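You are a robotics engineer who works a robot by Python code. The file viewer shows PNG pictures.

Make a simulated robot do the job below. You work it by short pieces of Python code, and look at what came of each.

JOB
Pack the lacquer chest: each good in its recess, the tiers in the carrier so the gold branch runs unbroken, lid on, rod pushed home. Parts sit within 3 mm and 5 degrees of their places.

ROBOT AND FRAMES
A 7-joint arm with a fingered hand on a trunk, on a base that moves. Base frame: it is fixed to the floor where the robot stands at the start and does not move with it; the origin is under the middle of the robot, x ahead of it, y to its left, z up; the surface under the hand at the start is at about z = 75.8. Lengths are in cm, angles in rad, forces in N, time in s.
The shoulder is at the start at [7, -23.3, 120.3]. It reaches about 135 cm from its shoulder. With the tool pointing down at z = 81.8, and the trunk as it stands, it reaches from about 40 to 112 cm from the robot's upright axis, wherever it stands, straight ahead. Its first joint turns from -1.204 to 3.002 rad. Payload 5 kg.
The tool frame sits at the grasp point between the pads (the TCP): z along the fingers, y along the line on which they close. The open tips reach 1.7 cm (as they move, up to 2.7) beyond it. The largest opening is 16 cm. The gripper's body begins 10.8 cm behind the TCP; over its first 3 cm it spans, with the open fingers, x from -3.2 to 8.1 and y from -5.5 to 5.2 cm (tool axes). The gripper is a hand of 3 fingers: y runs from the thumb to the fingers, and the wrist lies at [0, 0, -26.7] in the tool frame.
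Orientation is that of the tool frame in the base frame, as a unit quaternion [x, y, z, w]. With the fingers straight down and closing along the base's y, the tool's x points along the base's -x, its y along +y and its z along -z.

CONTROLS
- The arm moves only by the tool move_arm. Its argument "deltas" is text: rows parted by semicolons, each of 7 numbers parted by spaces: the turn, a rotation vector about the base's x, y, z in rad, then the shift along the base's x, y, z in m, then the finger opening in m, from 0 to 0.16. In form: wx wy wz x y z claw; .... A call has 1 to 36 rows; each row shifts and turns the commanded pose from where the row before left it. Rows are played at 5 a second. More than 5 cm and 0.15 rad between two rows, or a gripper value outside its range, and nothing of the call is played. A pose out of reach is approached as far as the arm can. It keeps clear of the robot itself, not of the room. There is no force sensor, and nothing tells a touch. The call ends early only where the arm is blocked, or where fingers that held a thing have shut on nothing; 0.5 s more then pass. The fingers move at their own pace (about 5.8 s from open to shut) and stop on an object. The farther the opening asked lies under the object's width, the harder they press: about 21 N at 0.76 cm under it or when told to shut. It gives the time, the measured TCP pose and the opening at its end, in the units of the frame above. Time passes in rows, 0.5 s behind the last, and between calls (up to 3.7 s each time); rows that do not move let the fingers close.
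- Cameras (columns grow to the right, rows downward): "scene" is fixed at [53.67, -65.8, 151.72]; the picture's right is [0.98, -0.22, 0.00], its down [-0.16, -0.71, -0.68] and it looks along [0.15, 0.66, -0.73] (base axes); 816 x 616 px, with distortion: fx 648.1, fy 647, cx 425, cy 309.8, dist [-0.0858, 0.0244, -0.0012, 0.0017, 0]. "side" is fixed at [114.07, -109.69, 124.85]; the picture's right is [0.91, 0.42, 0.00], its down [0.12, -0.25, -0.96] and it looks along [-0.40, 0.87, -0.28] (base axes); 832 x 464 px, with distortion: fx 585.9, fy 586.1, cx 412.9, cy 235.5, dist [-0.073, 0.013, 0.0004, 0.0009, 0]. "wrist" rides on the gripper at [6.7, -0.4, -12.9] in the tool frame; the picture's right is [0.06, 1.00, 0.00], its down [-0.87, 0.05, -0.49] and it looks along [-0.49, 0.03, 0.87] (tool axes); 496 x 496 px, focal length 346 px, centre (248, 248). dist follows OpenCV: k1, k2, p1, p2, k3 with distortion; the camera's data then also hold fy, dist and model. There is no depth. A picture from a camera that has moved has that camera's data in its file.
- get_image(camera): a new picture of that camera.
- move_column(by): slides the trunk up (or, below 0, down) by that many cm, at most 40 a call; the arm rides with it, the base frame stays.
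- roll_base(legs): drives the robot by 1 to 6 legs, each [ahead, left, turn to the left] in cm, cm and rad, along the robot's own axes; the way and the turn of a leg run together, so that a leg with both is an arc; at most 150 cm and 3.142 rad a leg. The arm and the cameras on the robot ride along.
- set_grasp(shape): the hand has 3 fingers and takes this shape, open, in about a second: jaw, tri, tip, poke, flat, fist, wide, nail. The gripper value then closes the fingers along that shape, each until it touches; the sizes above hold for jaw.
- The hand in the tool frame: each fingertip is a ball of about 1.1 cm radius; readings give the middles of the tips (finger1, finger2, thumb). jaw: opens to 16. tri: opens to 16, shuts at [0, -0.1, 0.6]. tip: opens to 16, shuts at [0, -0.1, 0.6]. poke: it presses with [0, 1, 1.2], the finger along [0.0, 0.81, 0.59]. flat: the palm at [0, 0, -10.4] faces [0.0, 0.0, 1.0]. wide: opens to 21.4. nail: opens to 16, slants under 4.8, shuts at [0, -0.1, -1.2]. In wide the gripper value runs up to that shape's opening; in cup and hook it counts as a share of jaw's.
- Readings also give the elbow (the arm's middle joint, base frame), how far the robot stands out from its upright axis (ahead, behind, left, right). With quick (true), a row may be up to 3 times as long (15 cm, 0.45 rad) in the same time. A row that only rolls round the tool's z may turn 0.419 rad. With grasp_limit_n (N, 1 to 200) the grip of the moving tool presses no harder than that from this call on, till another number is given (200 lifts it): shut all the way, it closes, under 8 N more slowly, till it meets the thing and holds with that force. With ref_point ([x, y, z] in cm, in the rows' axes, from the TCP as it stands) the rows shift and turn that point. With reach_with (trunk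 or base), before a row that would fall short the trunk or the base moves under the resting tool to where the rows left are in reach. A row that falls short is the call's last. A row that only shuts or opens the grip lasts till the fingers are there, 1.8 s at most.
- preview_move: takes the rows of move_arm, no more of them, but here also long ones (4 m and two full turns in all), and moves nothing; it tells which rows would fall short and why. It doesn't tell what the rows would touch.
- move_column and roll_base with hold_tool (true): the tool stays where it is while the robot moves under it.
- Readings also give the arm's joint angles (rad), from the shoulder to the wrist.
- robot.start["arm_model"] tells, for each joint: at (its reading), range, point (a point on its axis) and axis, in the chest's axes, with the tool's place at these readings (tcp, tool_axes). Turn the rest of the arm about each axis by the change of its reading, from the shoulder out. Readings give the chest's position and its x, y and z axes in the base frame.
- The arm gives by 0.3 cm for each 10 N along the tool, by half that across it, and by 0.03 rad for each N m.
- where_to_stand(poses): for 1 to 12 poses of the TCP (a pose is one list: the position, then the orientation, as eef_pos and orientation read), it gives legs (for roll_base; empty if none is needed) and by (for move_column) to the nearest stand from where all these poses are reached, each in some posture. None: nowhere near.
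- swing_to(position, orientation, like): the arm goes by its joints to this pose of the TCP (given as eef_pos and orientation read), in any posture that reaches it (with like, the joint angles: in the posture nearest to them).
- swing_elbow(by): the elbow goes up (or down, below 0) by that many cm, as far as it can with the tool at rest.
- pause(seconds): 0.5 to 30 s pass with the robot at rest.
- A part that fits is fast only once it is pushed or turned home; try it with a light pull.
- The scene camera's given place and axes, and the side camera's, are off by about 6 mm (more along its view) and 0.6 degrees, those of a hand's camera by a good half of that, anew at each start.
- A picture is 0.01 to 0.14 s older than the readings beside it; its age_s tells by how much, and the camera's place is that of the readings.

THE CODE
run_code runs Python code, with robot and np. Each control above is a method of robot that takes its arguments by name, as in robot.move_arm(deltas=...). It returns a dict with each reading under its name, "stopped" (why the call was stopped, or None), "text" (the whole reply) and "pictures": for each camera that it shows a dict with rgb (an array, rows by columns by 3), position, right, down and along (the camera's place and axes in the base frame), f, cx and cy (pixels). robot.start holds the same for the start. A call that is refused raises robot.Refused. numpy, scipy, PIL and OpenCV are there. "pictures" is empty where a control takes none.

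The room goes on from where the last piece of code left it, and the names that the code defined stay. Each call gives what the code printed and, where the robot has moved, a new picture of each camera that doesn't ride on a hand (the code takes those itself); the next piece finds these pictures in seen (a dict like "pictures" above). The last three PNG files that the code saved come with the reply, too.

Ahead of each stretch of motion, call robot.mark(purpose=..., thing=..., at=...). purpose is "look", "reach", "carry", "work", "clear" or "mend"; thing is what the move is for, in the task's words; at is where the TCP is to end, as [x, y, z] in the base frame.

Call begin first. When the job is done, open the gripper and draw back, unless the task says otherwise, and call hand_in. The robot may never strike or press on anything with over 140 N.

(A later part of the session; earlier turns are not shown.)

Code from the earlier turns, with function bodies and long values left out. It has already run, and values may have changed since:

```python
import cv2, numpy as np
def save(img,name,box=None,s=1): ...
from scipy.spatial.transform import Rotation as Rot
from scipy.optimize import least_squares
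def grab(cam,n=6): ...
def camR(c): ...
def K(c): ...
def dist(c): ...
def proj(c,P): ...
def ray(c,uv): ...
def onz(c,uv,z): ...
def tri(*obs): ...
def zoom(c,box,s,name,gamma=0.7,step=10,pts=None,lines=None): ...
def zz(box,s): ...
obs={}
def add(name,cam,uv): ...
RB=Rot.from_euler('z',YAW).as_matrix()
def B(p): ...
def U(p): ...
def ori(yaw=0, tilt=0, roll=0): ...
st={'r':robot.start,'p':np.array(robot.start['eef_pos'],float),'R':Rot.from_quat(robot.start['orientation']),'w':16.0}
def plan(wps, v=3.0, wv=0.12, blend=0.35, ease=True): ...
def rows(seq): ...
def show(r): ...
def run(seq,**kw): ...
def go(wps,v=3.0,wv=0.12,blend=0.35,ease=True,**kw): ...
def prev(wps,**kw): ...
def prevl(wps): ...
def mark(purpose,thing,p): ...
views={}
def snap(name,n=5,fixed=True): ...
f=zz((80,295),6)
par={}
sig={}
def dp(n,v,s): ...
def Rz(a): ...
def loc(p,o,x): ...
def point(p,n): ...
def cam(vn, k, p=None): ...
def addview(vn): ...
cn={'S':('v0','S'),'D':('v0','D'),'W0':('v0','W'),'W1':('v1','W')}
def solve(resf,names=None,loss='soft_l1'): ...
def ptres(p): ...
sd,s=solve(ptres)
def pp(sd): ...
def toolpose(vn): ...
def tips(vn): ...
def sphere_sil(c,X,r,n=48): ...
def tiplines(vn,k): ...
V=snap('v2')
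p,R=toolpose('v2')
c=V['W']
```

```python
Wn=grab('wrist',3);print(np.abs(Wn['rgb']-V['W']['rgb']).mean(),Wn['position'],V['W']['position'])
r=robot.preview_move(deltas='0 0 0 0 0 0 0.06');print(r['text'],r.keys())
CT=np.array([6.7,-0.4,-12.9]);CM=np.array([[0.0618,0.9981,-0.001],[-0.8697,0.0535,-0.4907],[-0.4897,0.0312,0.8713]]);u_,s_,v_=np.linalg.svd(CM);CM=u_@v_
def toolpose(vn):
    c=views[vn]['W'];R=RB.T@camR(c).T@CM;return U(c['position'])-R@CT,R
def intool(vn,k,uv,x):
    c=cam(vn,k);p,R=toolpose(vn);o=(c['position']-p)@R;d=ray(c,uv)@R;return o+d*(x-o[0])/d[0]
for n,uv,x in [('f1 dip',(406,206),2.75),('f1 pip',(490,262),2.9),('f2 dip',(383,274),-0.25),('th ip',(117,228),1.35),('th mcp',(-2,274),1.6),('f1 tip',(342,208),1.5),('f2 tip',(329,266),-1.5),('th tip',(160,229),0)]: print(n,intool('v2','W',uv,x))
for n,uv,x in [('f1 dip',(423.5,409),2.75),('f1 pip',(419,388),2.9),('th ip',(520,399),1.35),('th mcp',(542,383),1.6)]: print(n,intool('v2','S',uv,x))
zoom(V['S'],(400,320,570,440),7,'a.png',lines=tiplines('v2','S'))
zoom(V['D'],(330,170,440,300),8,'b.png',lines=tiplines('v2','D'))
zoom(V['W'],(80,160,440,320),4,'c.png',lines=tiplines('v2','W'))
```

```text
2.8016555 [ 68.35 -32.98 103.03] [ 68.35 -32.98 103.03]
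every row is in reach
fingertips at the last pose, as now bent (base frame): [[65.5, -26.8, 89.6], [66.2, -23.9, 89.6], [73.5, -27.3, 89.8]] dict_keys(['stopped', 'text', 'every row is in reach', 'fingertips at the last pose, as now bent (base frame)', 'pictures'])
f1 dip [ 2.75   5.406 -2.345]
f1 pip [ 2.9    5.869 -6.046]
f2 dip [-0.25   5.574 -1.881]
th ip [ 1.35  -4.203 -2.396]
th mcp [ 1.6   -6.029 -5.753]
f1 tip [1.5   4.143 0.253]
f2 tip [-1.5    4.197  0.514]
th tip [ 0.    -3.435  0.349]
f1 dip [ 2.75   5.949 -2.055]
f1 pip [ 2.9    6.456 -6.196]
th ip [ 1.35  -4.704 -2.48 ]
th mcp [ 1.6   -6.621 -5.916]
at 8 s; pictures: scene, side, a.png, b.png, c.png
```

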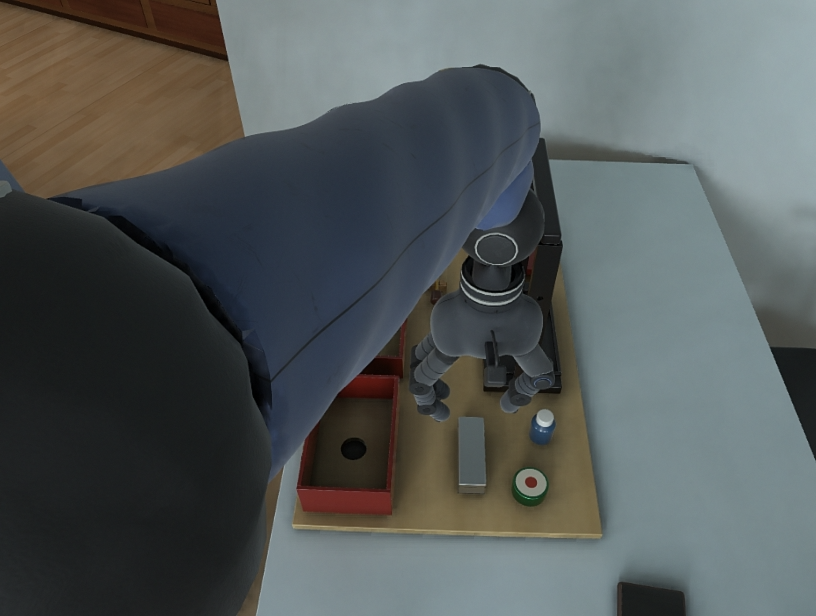

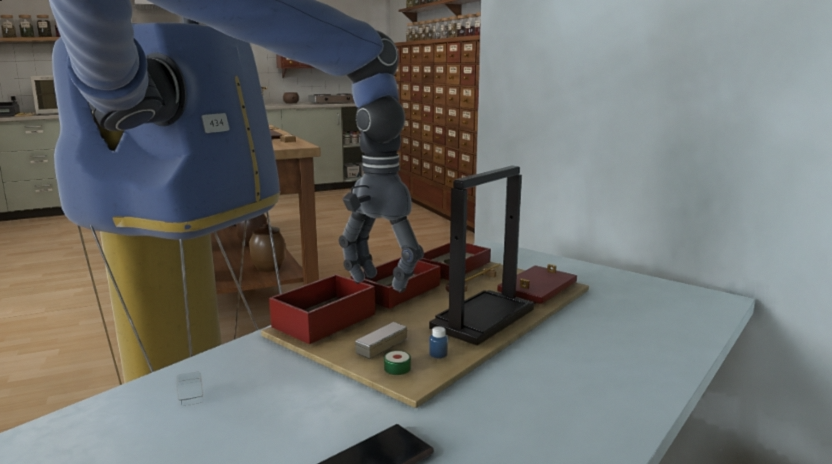

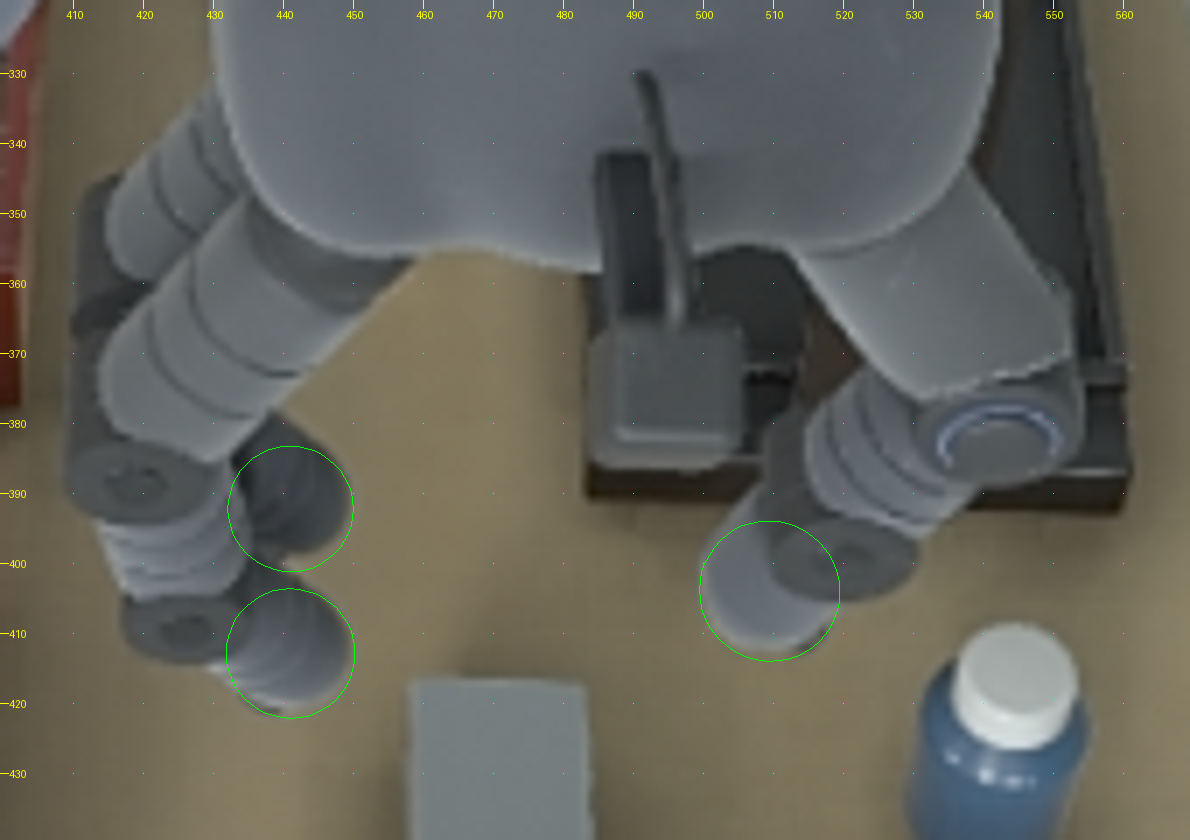

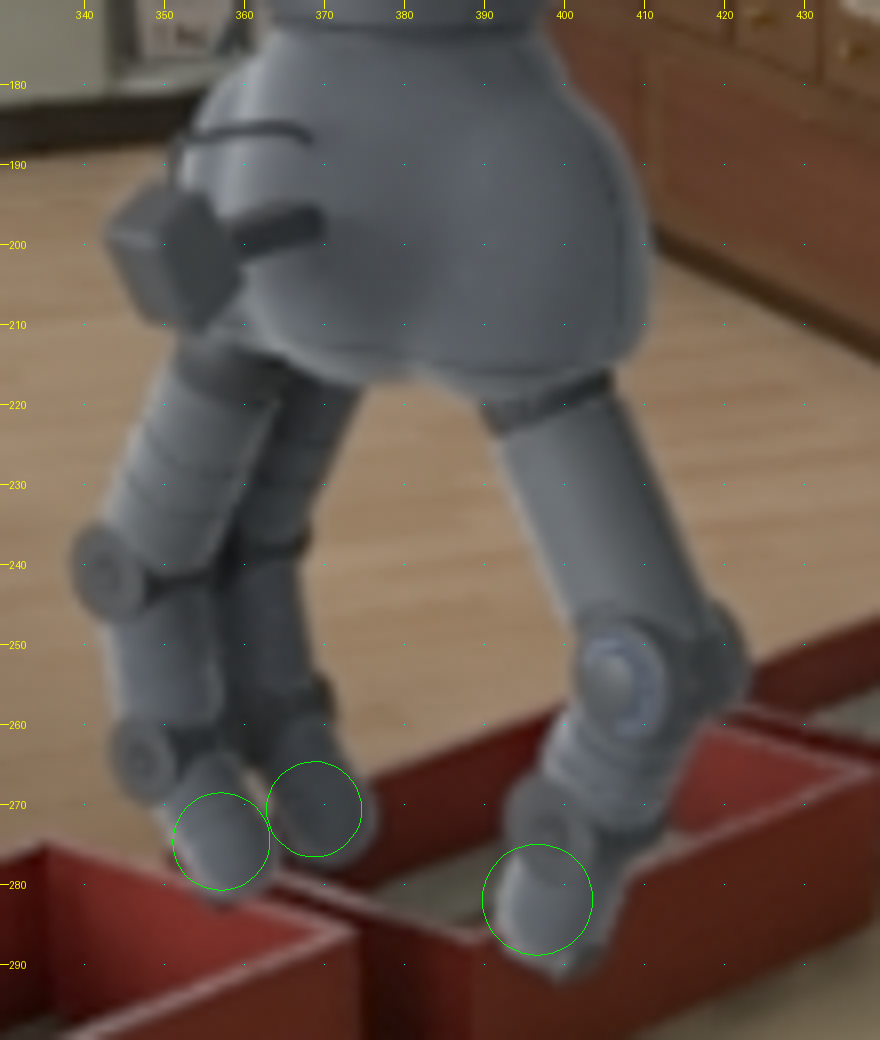

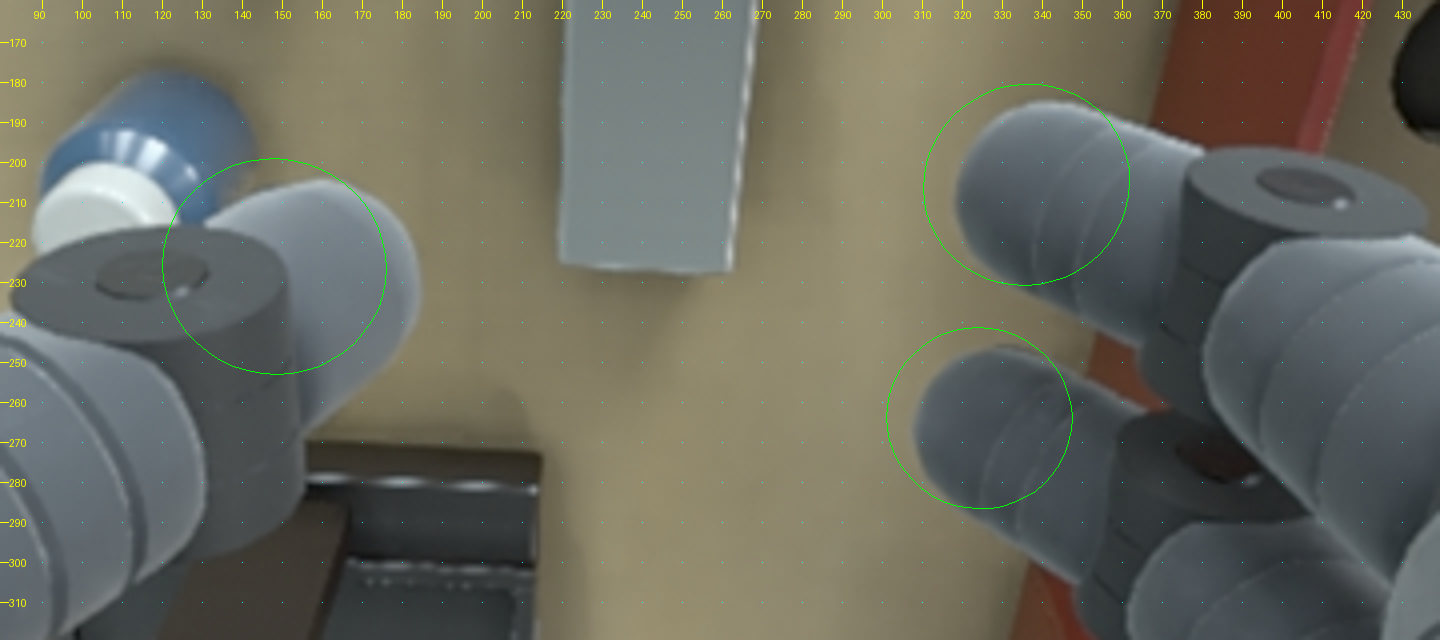

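```python
for n,v,s_ in [('wt',0.5,.3),('ins',1.5,1),('flo',0.8,1),('rA',1.7,.5),('rC',2.4,.5),('RW',3.7,.5),('RL',10.3,.5),('PW',3,.5),('Ph',28.5,3),('lip',0.45,.3),('Nr',2.2,.3),('Nl',1.95,.3),('Nd',0.75,.3),('Or',1.5,.3),('Oc',1.1,.3),('Ob',3.2,.3),('BW',2,.5),('Bh',None,None),('BH',1.5,.5)]:
    if v is not None: dp(n,v,s_)
for o in 'ABC': dp(o+'ru',0,.5);dp(o+'rv',0,.5)
for n,uv in {'tin':(134.5,88),'Xt+-':(223.8,81),'Xt--':(276.5,85),'Xt++':(218.7,225.3),'Xt-+':(262.3,227.5),'At+-':(454.5,30.5),'Ab+-':(405.3,36.3),'Kb--':(214.5,273),'Bt++':(317,449.5)}.items(): add(n,'W2',uv)
cn['W2']=('v2','W')
sd,s=solve(ptres);print(np.sqrt(np.mean(ptres(par)**2))*.5);pp({k:v for k,v in sd.items() if k[0] in 'WSDzOX'})
# ---- edge model
def rect(w,l,z,c=(0,0)): return [np.array([c[0]+a*w/2,c[1]+b*l/2,z]) for a,b in [(-1,-1),(1,-1),(1,1),(-1,1)]]
def model(p,alias=None):
    # returns edges {name:('seg',a,b) or ('circ',centre,r)} and occluder boxes
    E={};O=[]
    def ring(n,o,pts):
        q=loc(p,o,pts)
        for i in range(4): E[f'{n}{i}']=('seg',q[i],q[(i+1)%4])
    def box(n,o,w,l,z0,z1,c=(0,0),occ=True,bottom=True,top=True):
        if top: ring(n+'t',o,rect(w,l,z1,c))
        if bottom: ring(n+'b',o,rect(w,l,z0,c))
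        a=loc(p,o,rect(w,l,z0,c));b=loc(p,o,rect(w,l,z1,c))
        for i in range(4): E[f'{n}v{i}']=('seg',a[i],b[i])
        if occ: O.append((o,[c[0]-w/2,c[1]-l/2,z0],[c[0]+w/2,c[1]+l/2,z1]))
    TW,TL,wt=p['TW'],p['TL'],p['wt']
    for o in 'ABC':
        z1=p['foot']+p[o+'h'];box(o,o,TW,TL,p['foot'],z1,occ=False)
        ring(o+'i',o,rect(TW-2*wt,TL-2*wt,z1));ring(o+'n',o,rect(TW-2*wt,TL-2*wt,p['ins']))
        for s_ in (-1,1):
            O.append((o,[min(s_*TW/2,s_*(TW/2-wt)),-TL/2,p['foot']],[max(s_*TW/2,s_*(TW/2-wt)),TL/2,z1]))
            O.append((o,[-TW/2,min(s_*TL/2,s_*(TL/2-wt)),p['foot']],[TW/2,max(s_*TL/2,s_*(TL/2-wt)),z1]))
        c=(p[o+'ru'],p[o+'rv'])
        if o=='B': ring('Br',o,rect(p['RW'],p['RL'],p['ins'],c));ring('Bf',o,rect(p['RW'],p['RL'],p['flo'],c))
        else: E[o+'r']=('circ',loc(p,o,[*c,p['ins']]),p['r'+o]);E[o+'f']=('circ',loc(p,o,[*c,p['flo']]),p['r'+o])
    box('L','L',TW,TL,p['foot'],p['foot']+p['Lh'])
    box('X','X',p['XW'],p['XL'],0,p['Xh'],bottom=False)
    box('K','K',TW,p['KL'],0,p['Kh'])
    O.append(('K',[-TW/2,-TL/2,0],[TW/2,TL/2,p['Kh']+p['lip']]))
    for s_,n in ((-1,'P-'),(1,'P+')): box(n,'K',p['PW'],p['Pout']-p['Pin'],p['Kh'],p['Ph'],(0,s_*(p['Pin']+p['Pout'])/2),bottom=False,top=False)
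    box('H','K',p['BW'],2*p['Pout'],p['Ph'],p['Ph']+p['BH'])
    ring('M','M',rect(p['MW'],p['ML'],0))
    c=np.array([p['Nu'],p['Nv'],p['z0']+p['Nh']]);E['Nl']=('circ',c,p['Nl']);E['Nd']=('circ',c,p['Nd'])
    return E,O
def ept(e,t):
    t=np.asarray(t)[:,None]
    if e[0]=='seg': return e[1]+t*(e[2]-e[1])
    return e[1]+e[2]*np.hstack([np.cos(2*np.pi*t),np.sin(2*np.pi*t),0*t])
def hits(o,X,O,p,tmax=1.0,sh=0.03):
    h=np.zeros(len(X),bool)
    for ob,lo,hi in O:
        R=Rz(p[ob+'a']);c=loc(p,ob,[0,0,0]);a=(o-c)@R;d=(X-o)@R
        with np.errstate(all='ignore'): t1=(np.array(lo)+sh-a)/d;t2=(np.array(hi)-sh-a)/d
        tn=np.minimum(t1,t2).max(1);tf=np.maximum(t1,t2).min(1)
        h|=(tn<tf)&(tn<tmax)&(tf>0)
    return h
def vislines(c,p=None,only=None):
    p=p or par;E,O=model(p);L=[]
    for n,e in E.items():
        if only and n[0] not in only: continue
        X=ept(e,np.linspace(0,1,41));ok=~hits(c['position'],X,O,p)&((X-c['position'])@c['along']>3);q=proj(c,X)
        L+=[q[i:i+2] for i in range(40) if ok[i] and ok[i+1]]
    return L
for nm,(vn,k,box,s_) in {'a.png':('v2','W',(0,0,496,496),3),'b.png':('v0','S',(285,130,615,545),3.5),'c.png':('v1','W',(0,130,460,496),3.3)}.items():
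    zoom(views[vn][k],box,s_,nm,step=0,lines=vislines(cam(vn,k))+tiplines(vn,k))
```

```text
0.3124344351153405
Sp0=0.121(0.253)  Sr0=0.006(0.002)  Sp1=0.378(0.308)  Sr1=-0.013(0.003)  Sp2=-0.733(0.419)  Sr2=-0.005(0.002)  Sf=-0.001(0.003)  Dp0=-0.227(0.349)  Dr0=0.003(0.002)  Dp1=0.382(0.409)  Dr1=-0.003(0.003)  Dp2=0.187(0.424)  Dr2=-0.004(0.002)  Df=-0.000(0.003)  Wp0=0.074(0.135)  Wr0=-0.001(0.002)  Wp1=-0.106(0.211)  Wr1=0.001(0.003)  Wp2=-0.132(0.320)  Wr2=0.002(0.003)  Wf=-0.002(0.003)  Xu=74.035(0.099)  Xv=-8.749(0.106)  Xa=-0.015(0.004)  Xh=2.417(0.076)  z0=76.807(0.384)  XW=3.339(0.037)  XL=9.984(0.050)  Ou=83.536(0.109)  Ov=-4.857(0.118)  Oh=4.645(0.094)  Or=1.500(0.300)  Oc=1.100(0.300)  Ob=3.200(0.300)
at 8 s; pictures: a.png, b.png, c.png
```

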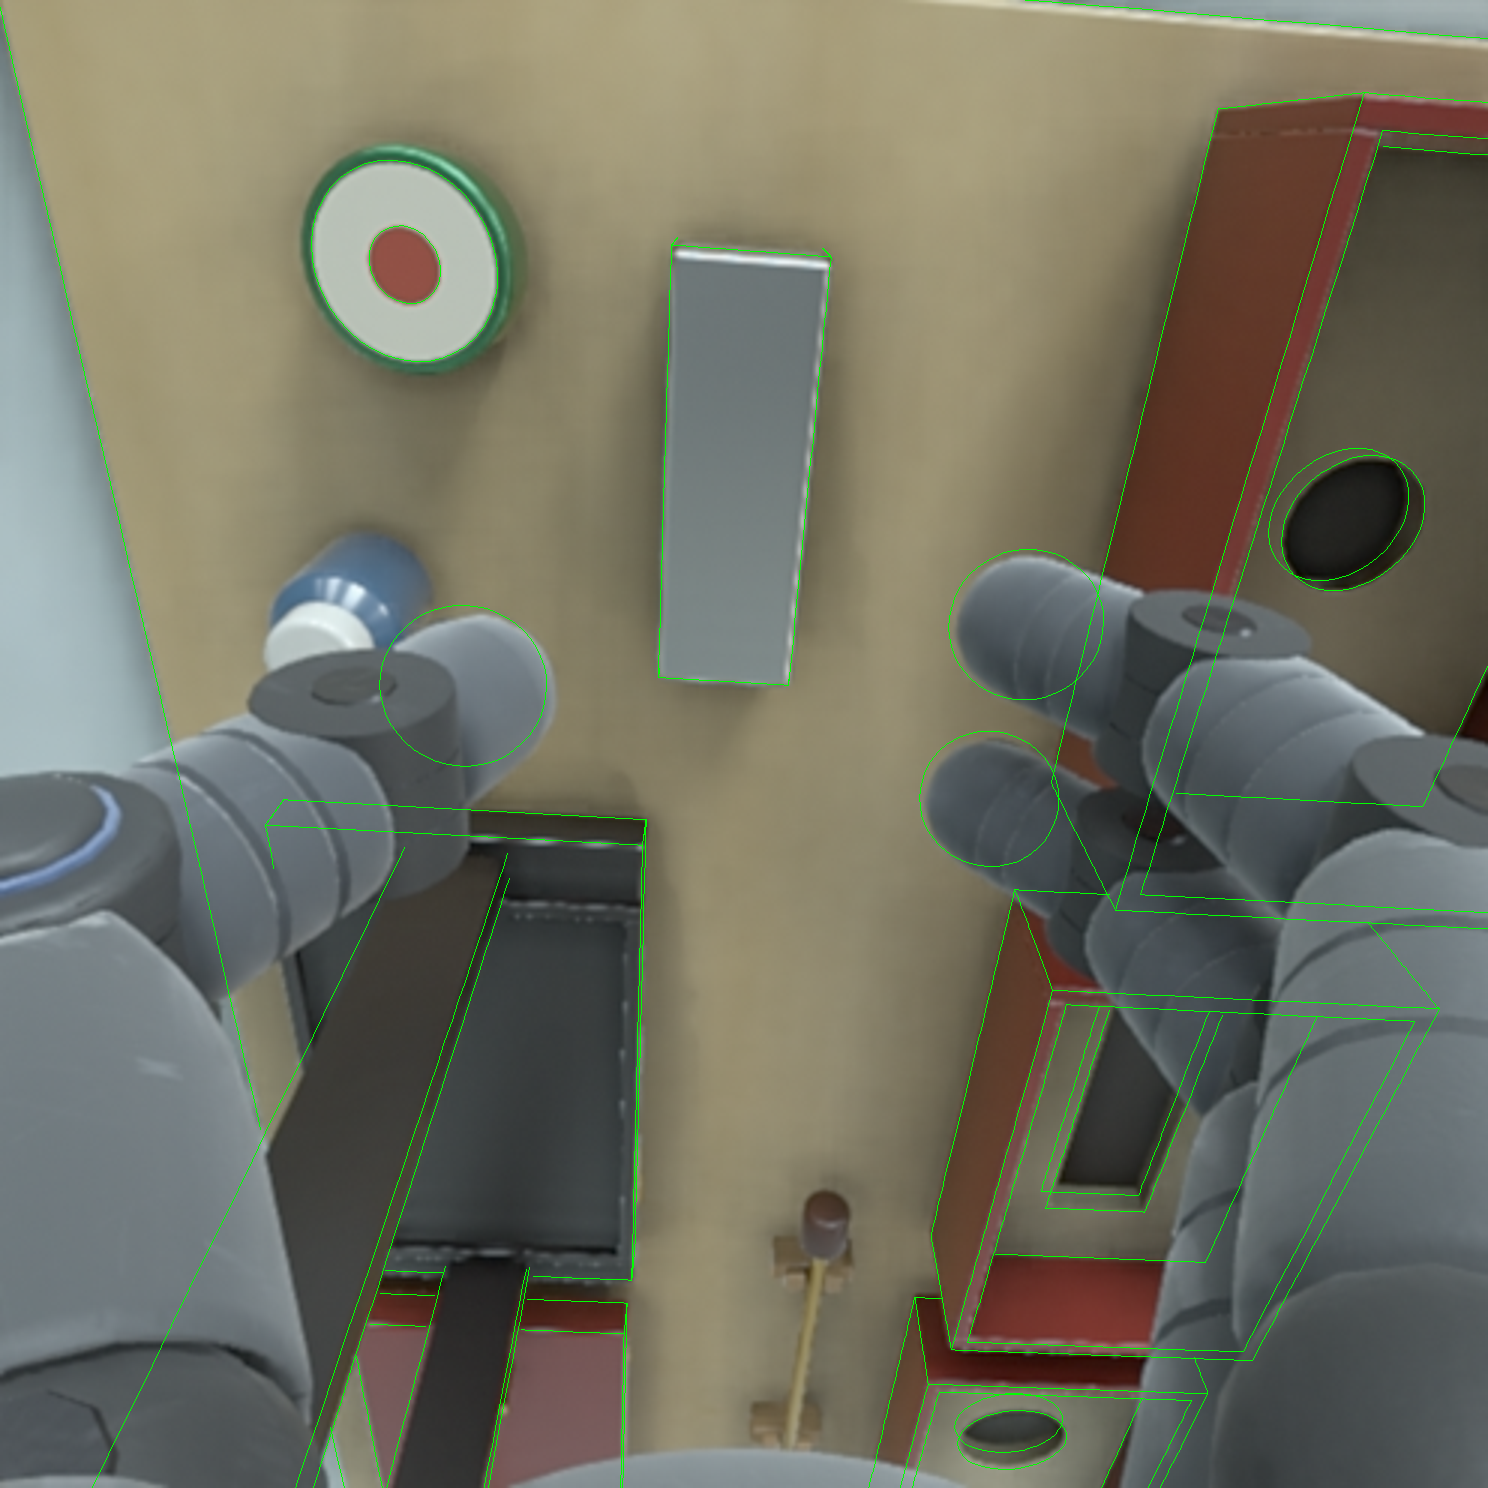

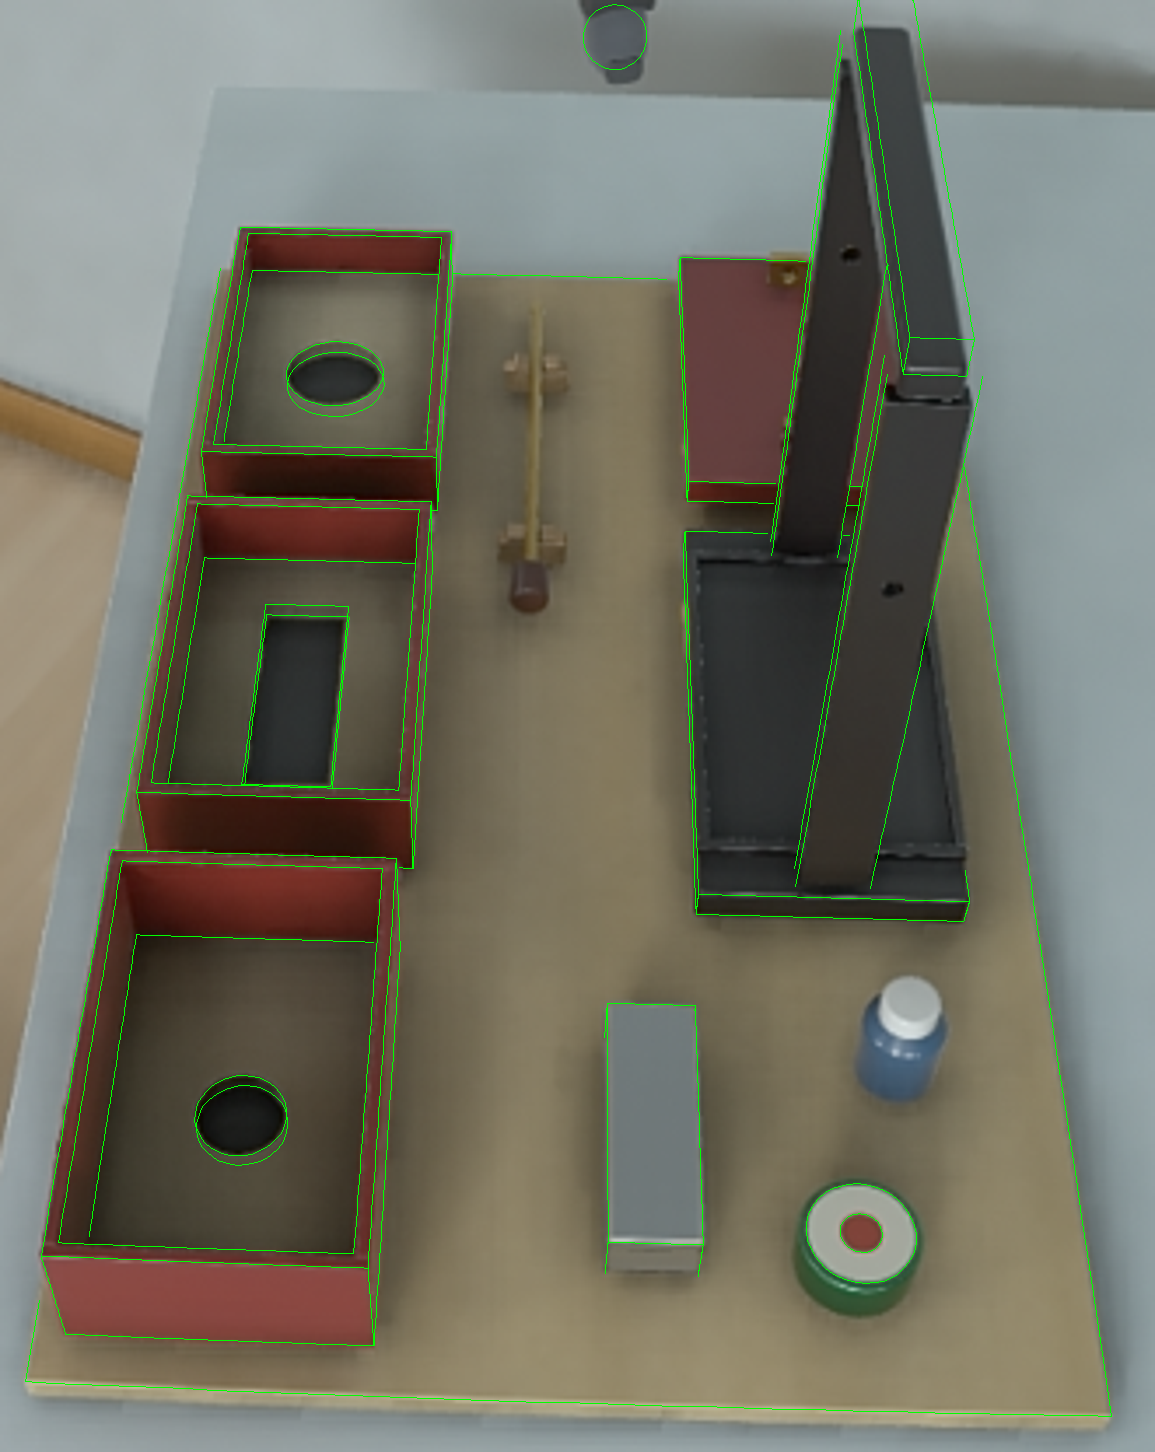

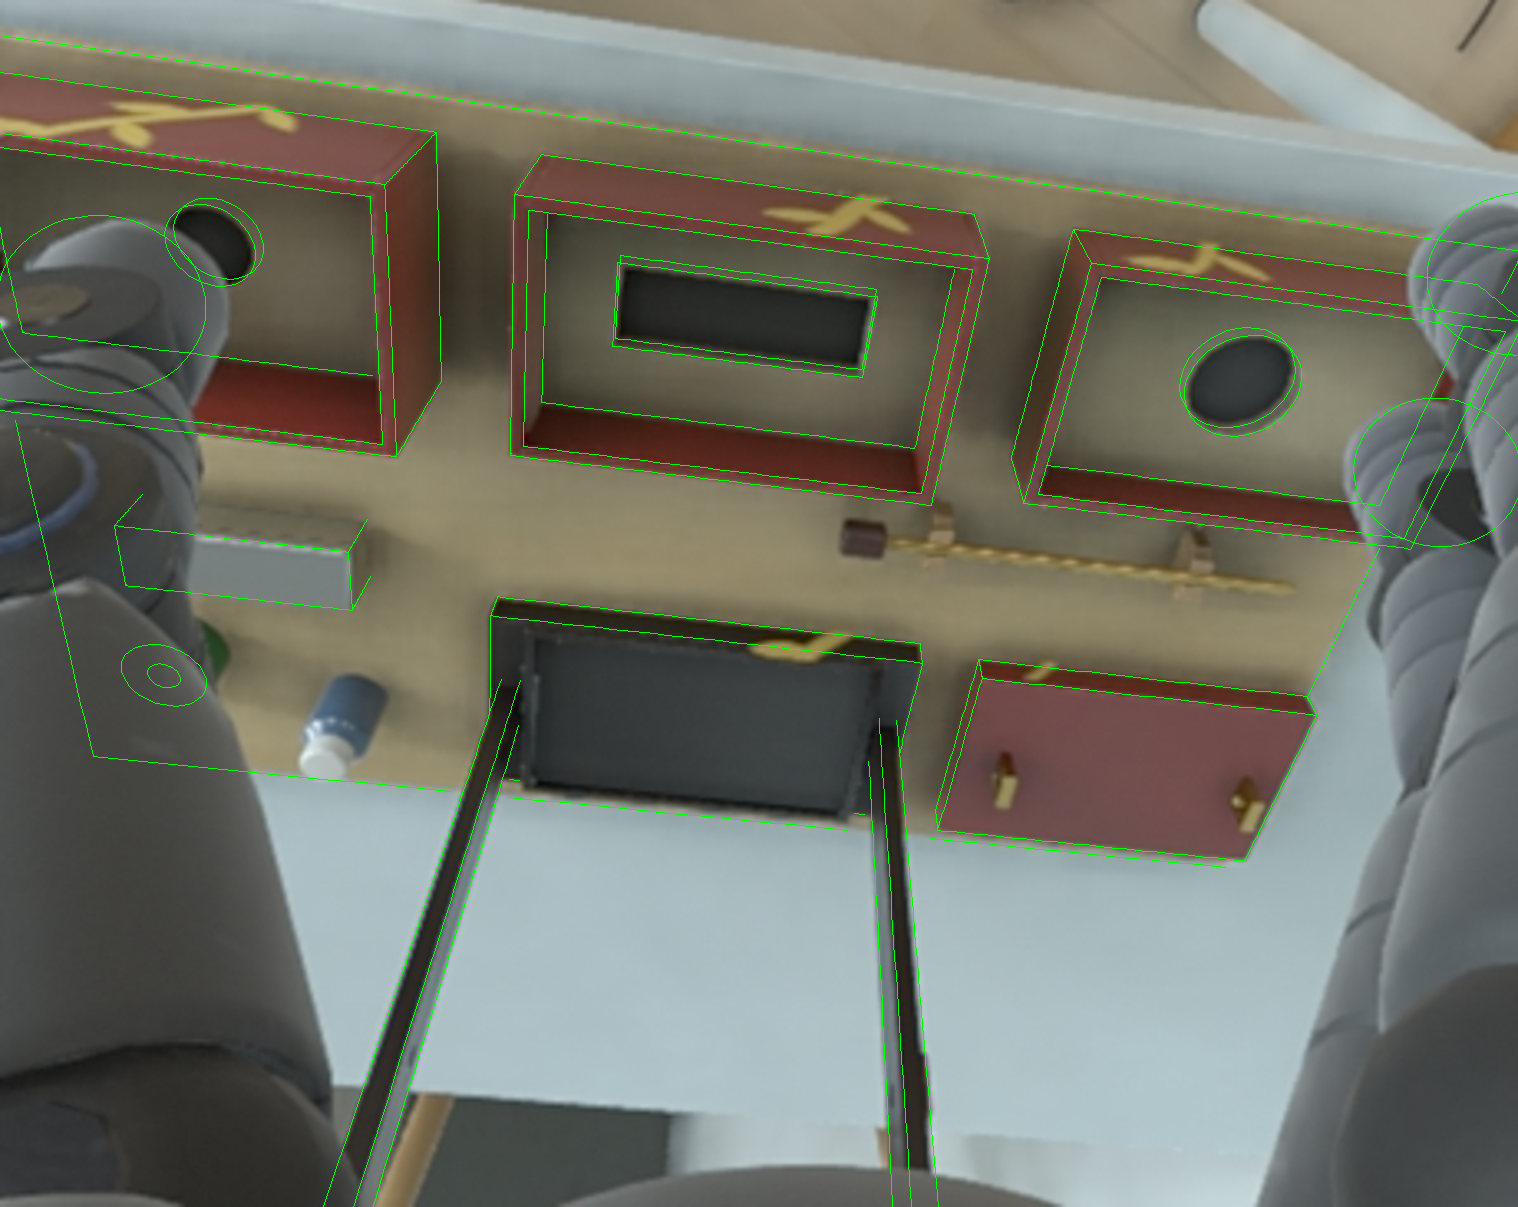

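```python
from scipy.ndimage import map_coordinates, gaussian_filter
par['Ph']=27.3;par['PW']=2.75;par['RW']=3.55;par['rA']=1.6;par['rC']=2.3
def handmask(vn,k='W',extra=0.25):
    c=cam(vn,k);p,R=toolpose(vn);T=np.array(views[vn]['r']['fingertips']);m=np.zeros(c['rgb'].shape[:2],np.uint8)
    for i,t in enumerate(T):
        y=abs(t[1])
        if i<2: ch=[t,[t[0],np.interp(y,[1,4,9,12],[3.6,5.9,8.7,10.6]),-2.2],[t[0]*1.1,np.interp(y,[1,4,9,12],[5.6,6.4,7,8]),-6.1],[t[0]*1.2,3.4,-11]];rr=[1.05,1.5,1.7,1.6]
        else: ch=[t,[0,-np.interp(y,[1,4,9,12],[2.8,4.7,8.2,10]),-2.4],[0,-np.interp(y,[1,4,9,12],[5.8,6.6,6.8,7.8]),-5.9],[0,-3.4,-12]];rr=[1.2,1.6,1.9,1.7]
        for j in range(3):
            for s in np.linspace(0,1,8):
                X=p+R@((1-s)*np.array(ch[j])+s*np.array(ch[j+1]))
                if (X-c['position'])@c['along']<3.5: continue
                q=proj(c,sphere_sil(c,X,(1-s)*rr[j]+s*rr[j+1]+extra,20));cv2.fillConvexPoly(m,np.clip(q,-3000,3000).astype(np.int32),1)
    if k=='W': m[478:]=1
    return m
def measure(vn,k,only=None,skip=(),rng=2.0,step=4,mask=None,modelf=None,thr=3.0):
    c=cam(vn,k);E,O=(modelf or model)(par);img=c['rgb'];H,Wd=img.shape[:2];out=[]
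    if mask is None and k=='W': mask=handmask(vn)
    offs=np.arange(-rng-1,rng+1.01,0.25)
    for n,e in E.items():
        if (only and not any(n.startswith(a) for a in only)) or any(n.startswith(a) for a in skip): continue
        X=ept(e,np.linspace(0,1,21))
        dep=(X-c['position'])@c['along']
        if dep.max()<4: continue
        L=np.linalg.norm(np.diff(proj(c,X[dep>3]),axis=0),axis=1).sum();m=int(min(L/step,60))
        if m<2: continue
        t=(np.arange(m)+.5)/m
        if e[0]=='seg': t=0.04+0.92*t
        X=ept(e,t);q=proj(c,X);d=proj(c,ept(e,t+1e-4))-q;d/=np.linalg.norm(d,axis=1)[:,None];N=np.stack([-d[:,1],d[:,0]],1)
        ok=((X-c['position'])@c['along']>3)&(q[:,0]>4)&(q[:,0]<Wd-5)&(q[:,1]>4)&(q[:,1]<H-5)&~hits(c['position'],X,O,par)
        if n[:2] in('Af','Bf','Cf'):
            o=n[0];Y=X+(c['position']-X)*((par['ins']-par['flo'])/(c['position'][2]-X[:,2]))[:,None];Y=(Y-loc(par,o,[par[o+'ru'],par[o+'rv'],0]))@Rz(par[o+'a'])
            ok&=((abs(Y[:,0])<par['RW']/2-.2)&(abs(Y[:,1])<par['RL']/2-.2)) if o=='B' else np.hypot(Y[:,0],Y[:,1])<par['r'+o]-.2
        if n[:2] in('Ar','Br','Cr'):
            o=n[0];Y=X-(c['position']-X)*((par['ins']-par['flo'])/(c['position'][2]-X[:,2]))[:,None];Y=(Y-loc(par,o,[par[o+'ru'],par[o+'rv'],0]))@Rz(par[o+'a'])
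            ins=((abs(Y[:,0])<par['RW']/2)&(abs(Y[:,1])<par['RL']/2)) if o=='B' else np.hypot(Y[:,0],Y[:,1])<par['r'+o]
            far=abs(((proj(c,X-[0,0,par['ins']-par['flo']])-q)*N).sum(1))>rng+2
            ok&=ins|far
        T=[];Q=[];NN=[]
        for i in np.where(ok)[0]:
            if mask is not None and mask[int(round(q[i,1])),int(round(q[i,0]))]: continue
            pr=0
            for a in (-1,0,1):
                S=q[i]+a*d[i]+offs[:,None]*N[i];pr=pr+np.stack([map_coordinates(img[...,ch],[S[:,1],S[:,0]],order=1) for ch in range(3)],1)/3
            g=np.linalg.norm(gaussian_filter(pr,(2,0),order=(1,0),mode='nearest'),axis=1)*4
            j=4+np.argmax(g[4:-4])
            if g[j]<thr or g[j]<g[j-1] or g[j]<g[j+1]: continue
            o_=offs[j]+0.25*0.5*(g[j-1]-g[j+1])/(g[j-1]-2*g[j]+g[j+1]-1e-9)
            T.append(t[i]);Q.append(q[i]+o_*N[i]);NN.append(N[i])
        if T: out.append((n,np.array(T),np.array(Q),np.array(NN)))
    return out
def edgeres(p,meas,sg=0.5,modelf=None):
    E,O=(modelf or model)(p);r=[]
    for (vn,k),ms in meas.items():
        if not ms: continue
        c=cam(vn,k,p);X=np.vstack([ept(E[n],t) for n,t,_,_ in ms]);Q=np.vstack([m[2] for m in ms]);N=np.vstack([m[3] for m in ms])
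        r.append(((proj(c,X)-Q)*N).sum(1)/sg)
    return np.concatenate(r)
dp('rf',1.0,0.1)
def tipmeas(vn,k,i,a0,a1):
    c=cam(vn,k);X=tips(vn)[i];S=proj(c,sphere_sil(c,X,par['rf'],72));C=proj(c,X)[0];o=[];offs=np.arange(-4,4.01,.25) if k=='W' else np.arange(-2.5,2.51,.25)
    for j in range(a0//5,a1//5,2):
        q=S[j%72];N=(q-C)/np.linalg.norm(q-C);Z=q+offs[:,None]*N
        pr=np.stack([map_coordinates(c['rgb'][...,ch],[Z[:,1],Z[:,0]],order=1) for ch in range(3)],1);g=np.linalg.norm(gaussian_filter(pr,(2,0),order=(1,0),mode='nearest'),axis=1)
        o.append(Z[np.argmax(g)])
    return (vn,k,i,np.array(o))
TM=[tipmeas('v0','S',0,0,180),tipmeas('v0','S',1,70,180),tipmeas('v1','S',1,0,180),tipmeas('v1','S',0,0,100),tipmeas('v0','D',0,0,180),tipmeas('v0','D',1,0,180),tipmeas('v2','W',0,125,280),tipmeas('v2','W',1,130,280)]
def tipres(p):
    r=[]
    for vn,k,i,Q in TM:
        c=cam(vn,k,p);X=tips(vn)[i]-c['position']
        n=cv2.undistortPoints(Q.reshape(-1,1,2),K(c),dist(c)).reshape(-1,2);d=np.c_[n,np.ones(len(n))]@camR(c);d/=np.linalg.norm(d,axis=1)[:,None]
        r.append((np.linalg.norm(np.cross(d,X),axis=1)-p['rf'])/0.12)
    return np.concatenate(r)
import time;t0=time.time()
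for it in range(2):
    meas={vk:measure(*vk,rng=2 if vk[1]=='W' else 1.25,skip=('M','Kt')) for vk in [('v0','S'),('v0','D'),('v0','W'),('v1','W'),('v2','W')]}
    sd,s=solve(lambda p:np.concatenate([edgeres(p,meas),ptres(p),tipres(p)]))
    print(time.time()-t0,len(s.fun),np.median(abs(edgeres(par,meas)))*.5,np.std(tipres(par))*.12)
pp(sd)
```

```text
13.209824323654175 4755 0.19685334154222742 0.04894378244436481
19.60550022125244 4710 0.19985354198871183 0.04637776579233209
Sp0=0.451(0.083)  Sr0=0.004(0.001)  Sp1=0.357(0.060)  Sr1=-0.009(0.001)  Sp2=-2.014(0.206)  Sr2=-0.003(0.001)  Sf=0.010(0.002)  Dp0=0.232(0.134)  Dr0=0.004(0.001)  Dp1=0.073(0.093)  Dr1=0.003(0.001)  Dp2=-0.032(0.297)  Dr2=-0.002(0.001)  Df=0.001(0.002)  Wp0=-0.085(0.053)  Wr0=0.001(0.001)  Wp1=-0.157(0.043)  Wr1=-0.003(0.002)  Wp2=-0.559(0.063)  Wr2=0.004(0.001)  Wf=0.001(0.001)  Au=58.832(0.039)  Av=-8.524(0.038)  Aa=-0.011(0.001)  Ah=5.951(0.014)  Bu=59.314(0.026)  Bv=12.333(0.039)  Ba=-0.010(0.001)  Bh=4.541(0.013)  Cu=59.544(0.026)  Cv=33.183(0.049)  Ca=-0.012(0.001)  Ch=3.532(0.015)  Lu=82.250(0.027)  Lv=34.032(0.052)  La=-0.013(0.002)  Lh=1.370(0.016)  Ku=81.777(0.024)  Kv=12.303(0.041)  Ka=-0.012(0.001)  Kh=1.428(0.057)  Xu=74.069(0.036)  Xv=-8.821(0.039)  Xa=-0.010(0.002)  Xh=2.436(0.027)  Mu=71.285(0.044)  Mv=12.138(0.060)  Ma=-0.011(0.001)  Mh=0.800(2.000)  z0=77.076(0.057)  foot=0.407(0.021)  TW=10.897(0.012)  TL=16.924(0.017)  KL=20.500(0.038)  XW=3.339(0.010)  XL=9.961(0.020)  MW=37.744(0.081)  ML=61.743(0.106)  Nu=81.342(0.042)  Nv=-13.155(0.041)  Nh=2.159(0.030)  Ou=83.536(0.072)  Ov=-4.893(0.073)  Oh=4.665(0.079)  hz=18.831(0.056)  Pin=8.815(0.010)  Pout=9.741(0.011)  Ru=69.494(0.053)  Rv=38.933(0.083)  Rz=1.653(0.110)  v0p0=-0.021(0.040)  v0r0=-0.001(0.001)  v0p1=0.036(0.044)  v0r1=0.000(0.001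)  v0p2=-0.018(0.031)  v0r2=-0.000(0.001)  v1p0=0.060(0.050)  v1r0=-0.001(0.001)  v1p1=-0.002(0.034)  v1r1=0.002(0.002)  v1p2=0.028(0.036)  v1r2=0.000(0.001)  v2p0=0.035(0.047)  v2r0=0.002(0.001)  v2p1=-0.031(0.043)  v2r1=-0.004(0.002)  v2p2=-0.005(0.031)  v2r2=0.000(0.001)  wt=0.468(0.003)  ins=1.605(0.022)  flo=0.762(0.030)  rA=1.674(0.007)  rC=2.278(0.014)  RW=3.510(0.023)  RL=10.121(0.057)  PW=2.791(0.011)  Ph=27.510(0.046)  lip=0.450(0.300)  Nr=2.200(0.300)  Nl=1.915(0.005)  Nd=0.748(0.007)  Or=1.500(0.300)  Oc=1.100(0.300)  Ob=3.200(0.300)  BW=2.059(0.018)  BH=1.376(0.034)  Aru=-0.013(0.012)  Arv=-0.004(0.012)  Bru=-0.001(0.012)  Brv=-0.048(0.030)  Cru=-0.003(0.016)  Crv=0.012(0.020)  rf=0.975(0.020)
at 8 s; pictures: none, as the robot has not moved
```

```python
A0=-0.011
def err(vn):
    p,R=toolpose(vn);cp,cR=views[vn]['cmd'];return p-U(cp),Rot.from_matrix(R@(RB.T@cR.as_matrix()).T).as_rotvec()
for vn in views: print(vn,*err(vn))
off=np.array([-0.1,-0.08,0.14])
st['p']=st['p']+B(off)   # book-keeping only: commanded pose expressed in the measured frame
mark('reach','bottle (good)',(83.8,-4.89,79.9))
go([((83.8,-4.89,86),None,5.2),((83.8,-4.89,79.9),None,5.2)],v=2)
V=snap('v3');addview('v3');print(*err('v3'))
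def circ(c,X,r,R=np.eye(3)):
    t=np.linspace(0,2*np.pi,49);return proj(c,X+r*np.c_[np.cos(t),np.sin(t),0*t]@R.T)
def bl(c,X=None):
    X=np.array([par['Ou'],par['Ov'],par['z0']]) if X is None else X
    return [circ(c,X,1.57),circ(c,X+[0,0,3.0],1.57),circ(c,X+[0,0,par['Oh']],1.13)]
zoom(V['W'],(100,100,400,340),4,'a.png',step=20,lines=tiplines('v3','W')+bl(cam('v3','W')))
zoom(V['D'],(390,280,490,380),9,'b.png',lines=tiplines('v3','D')+bl(cam('v3','D')))
zoom(V['S'],(480,370,600,470),8,'c.png',lines=tiplines('v3','S')+bl(cam('v3','S')))
```

```text
v0 [-0.079 -0.168  0.091] [ 0.002 -0.002  0.003]
v1 [-0.042 -0.163  0.213] [0.004 0.002 0.007]
v2 [-0.126 -0.028  0.138] [0.001 0.004 0.001]
t 10.6 stopped None uvz [83.801 -4.838 79.81 ] cmd [83.8  -4.89 79.9 ] rot err [-0.003  0.005 -0.001] w 5.13 
 tips [[1.49, 3.61, 0.58], [-1.5, 3.64, 0.57], [0.02, -3.76, 0.55]] q [1.885, 0.627, -2.161, 1.709, -1.145, 0.195, -0.264] elbow [52.82, -53.97, 132.79]
[-0.031 -0.085 -0.022] [-0.001  0.004  0.001]
at 11 s; pictures: scene, side, a.png, b.png, c.png
```

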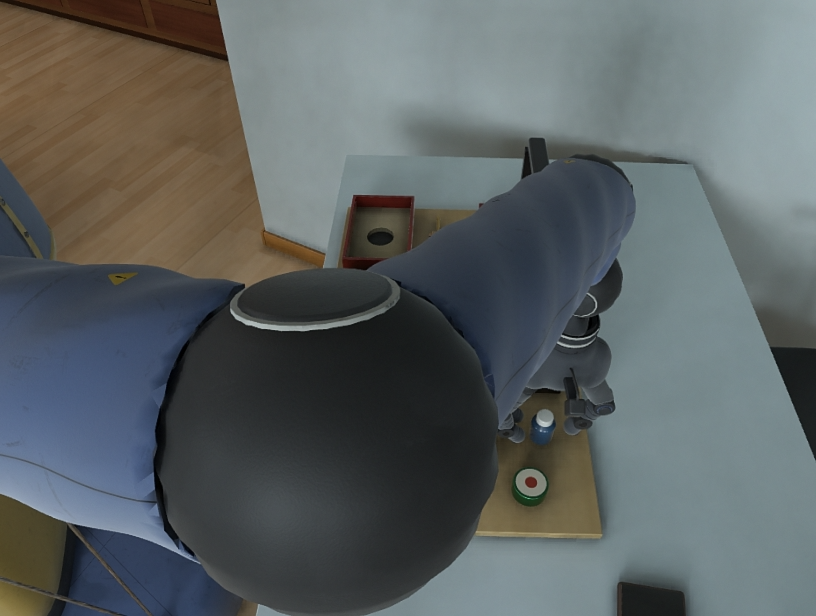

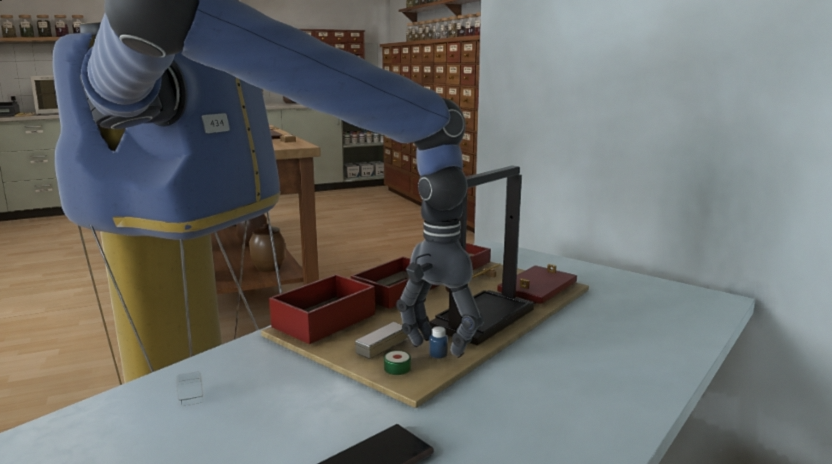

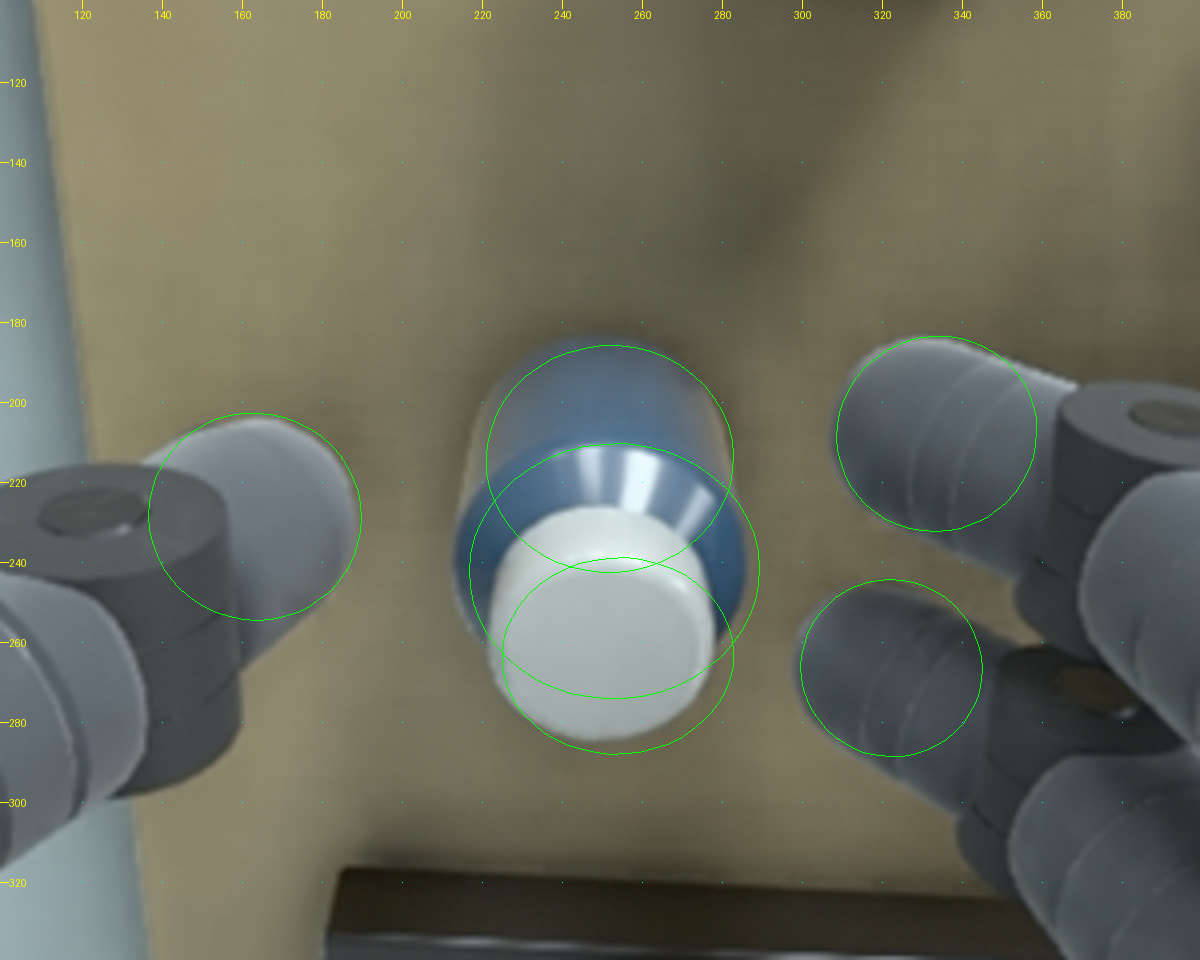

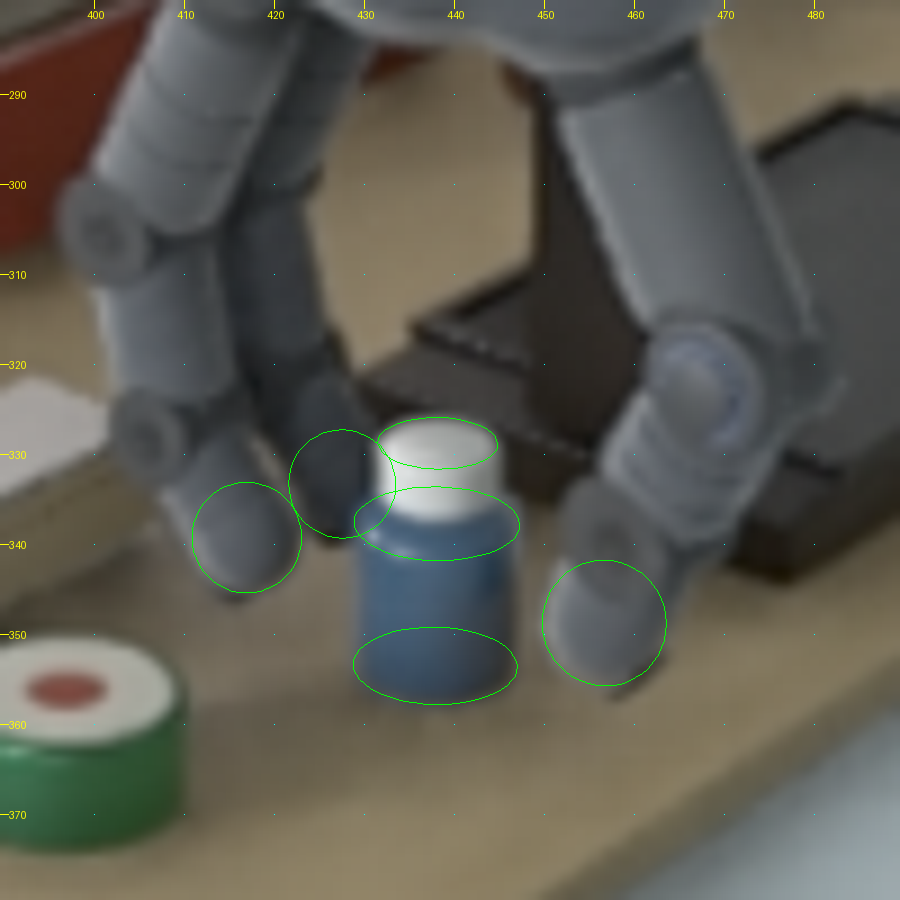

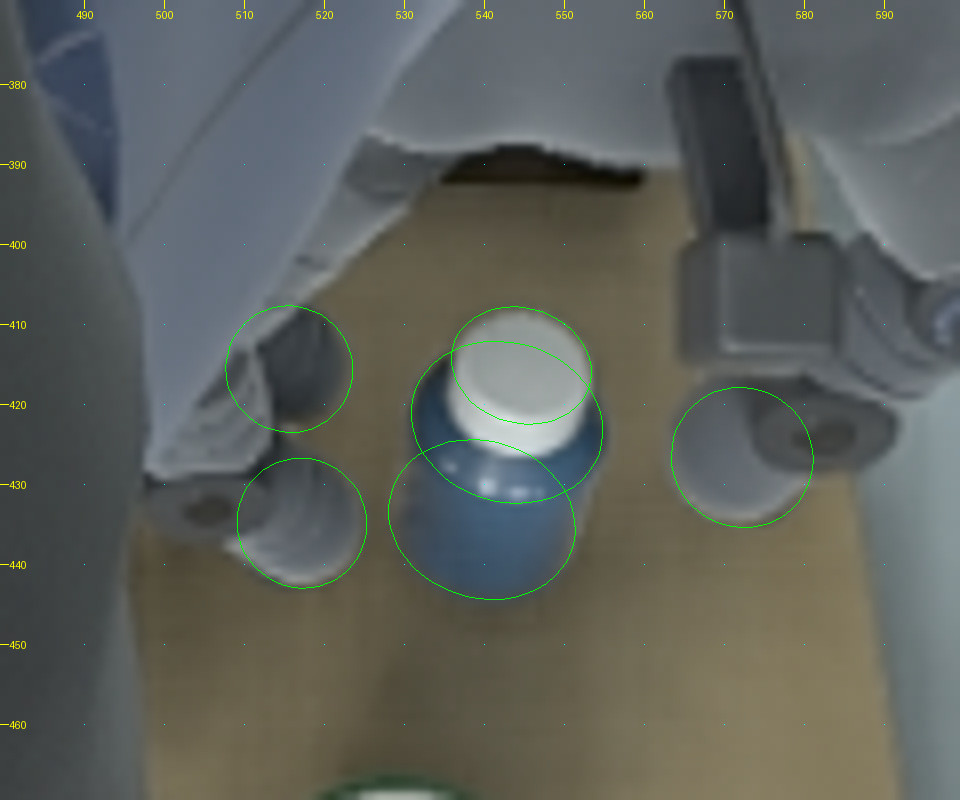

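```python
def grip(w,n=1,**kw):
    return run([(st['p'],st['R'],w)]*n,**kw)
r=grip(0,2,grasp_limit_n=9)
V=snap('v4');addview('v4')
zoom(V['W'],(100,100,400,340),4,'a.png',step=20,lines=tiplines('v4','W')+bl(cam('v4','W')))
zoom(V['D'],(390,280,490,380),9,'b.png',lines=tiplines('v4','D')+bl(cam('v4','D')))
```

```text
t 12.9 stopped None uvz [83.809 -4.826 79.8  ] cmd [83.8  -4.89 79.9 ] rot err [-0.003  0.005 -0.001] w 2.17 
 tips [[1.48, 2.19, 0.58], [-1.46, 2.11, 0.6], [0.0, -2.32, 0.47]] q [1.885, 0.627, -2.161, 1.709, -1.145, 0.195, -0.264] elbow [52.82, -53.97, 132.79]
at 13 s; pictures: scene, side, a.png, b.png
```

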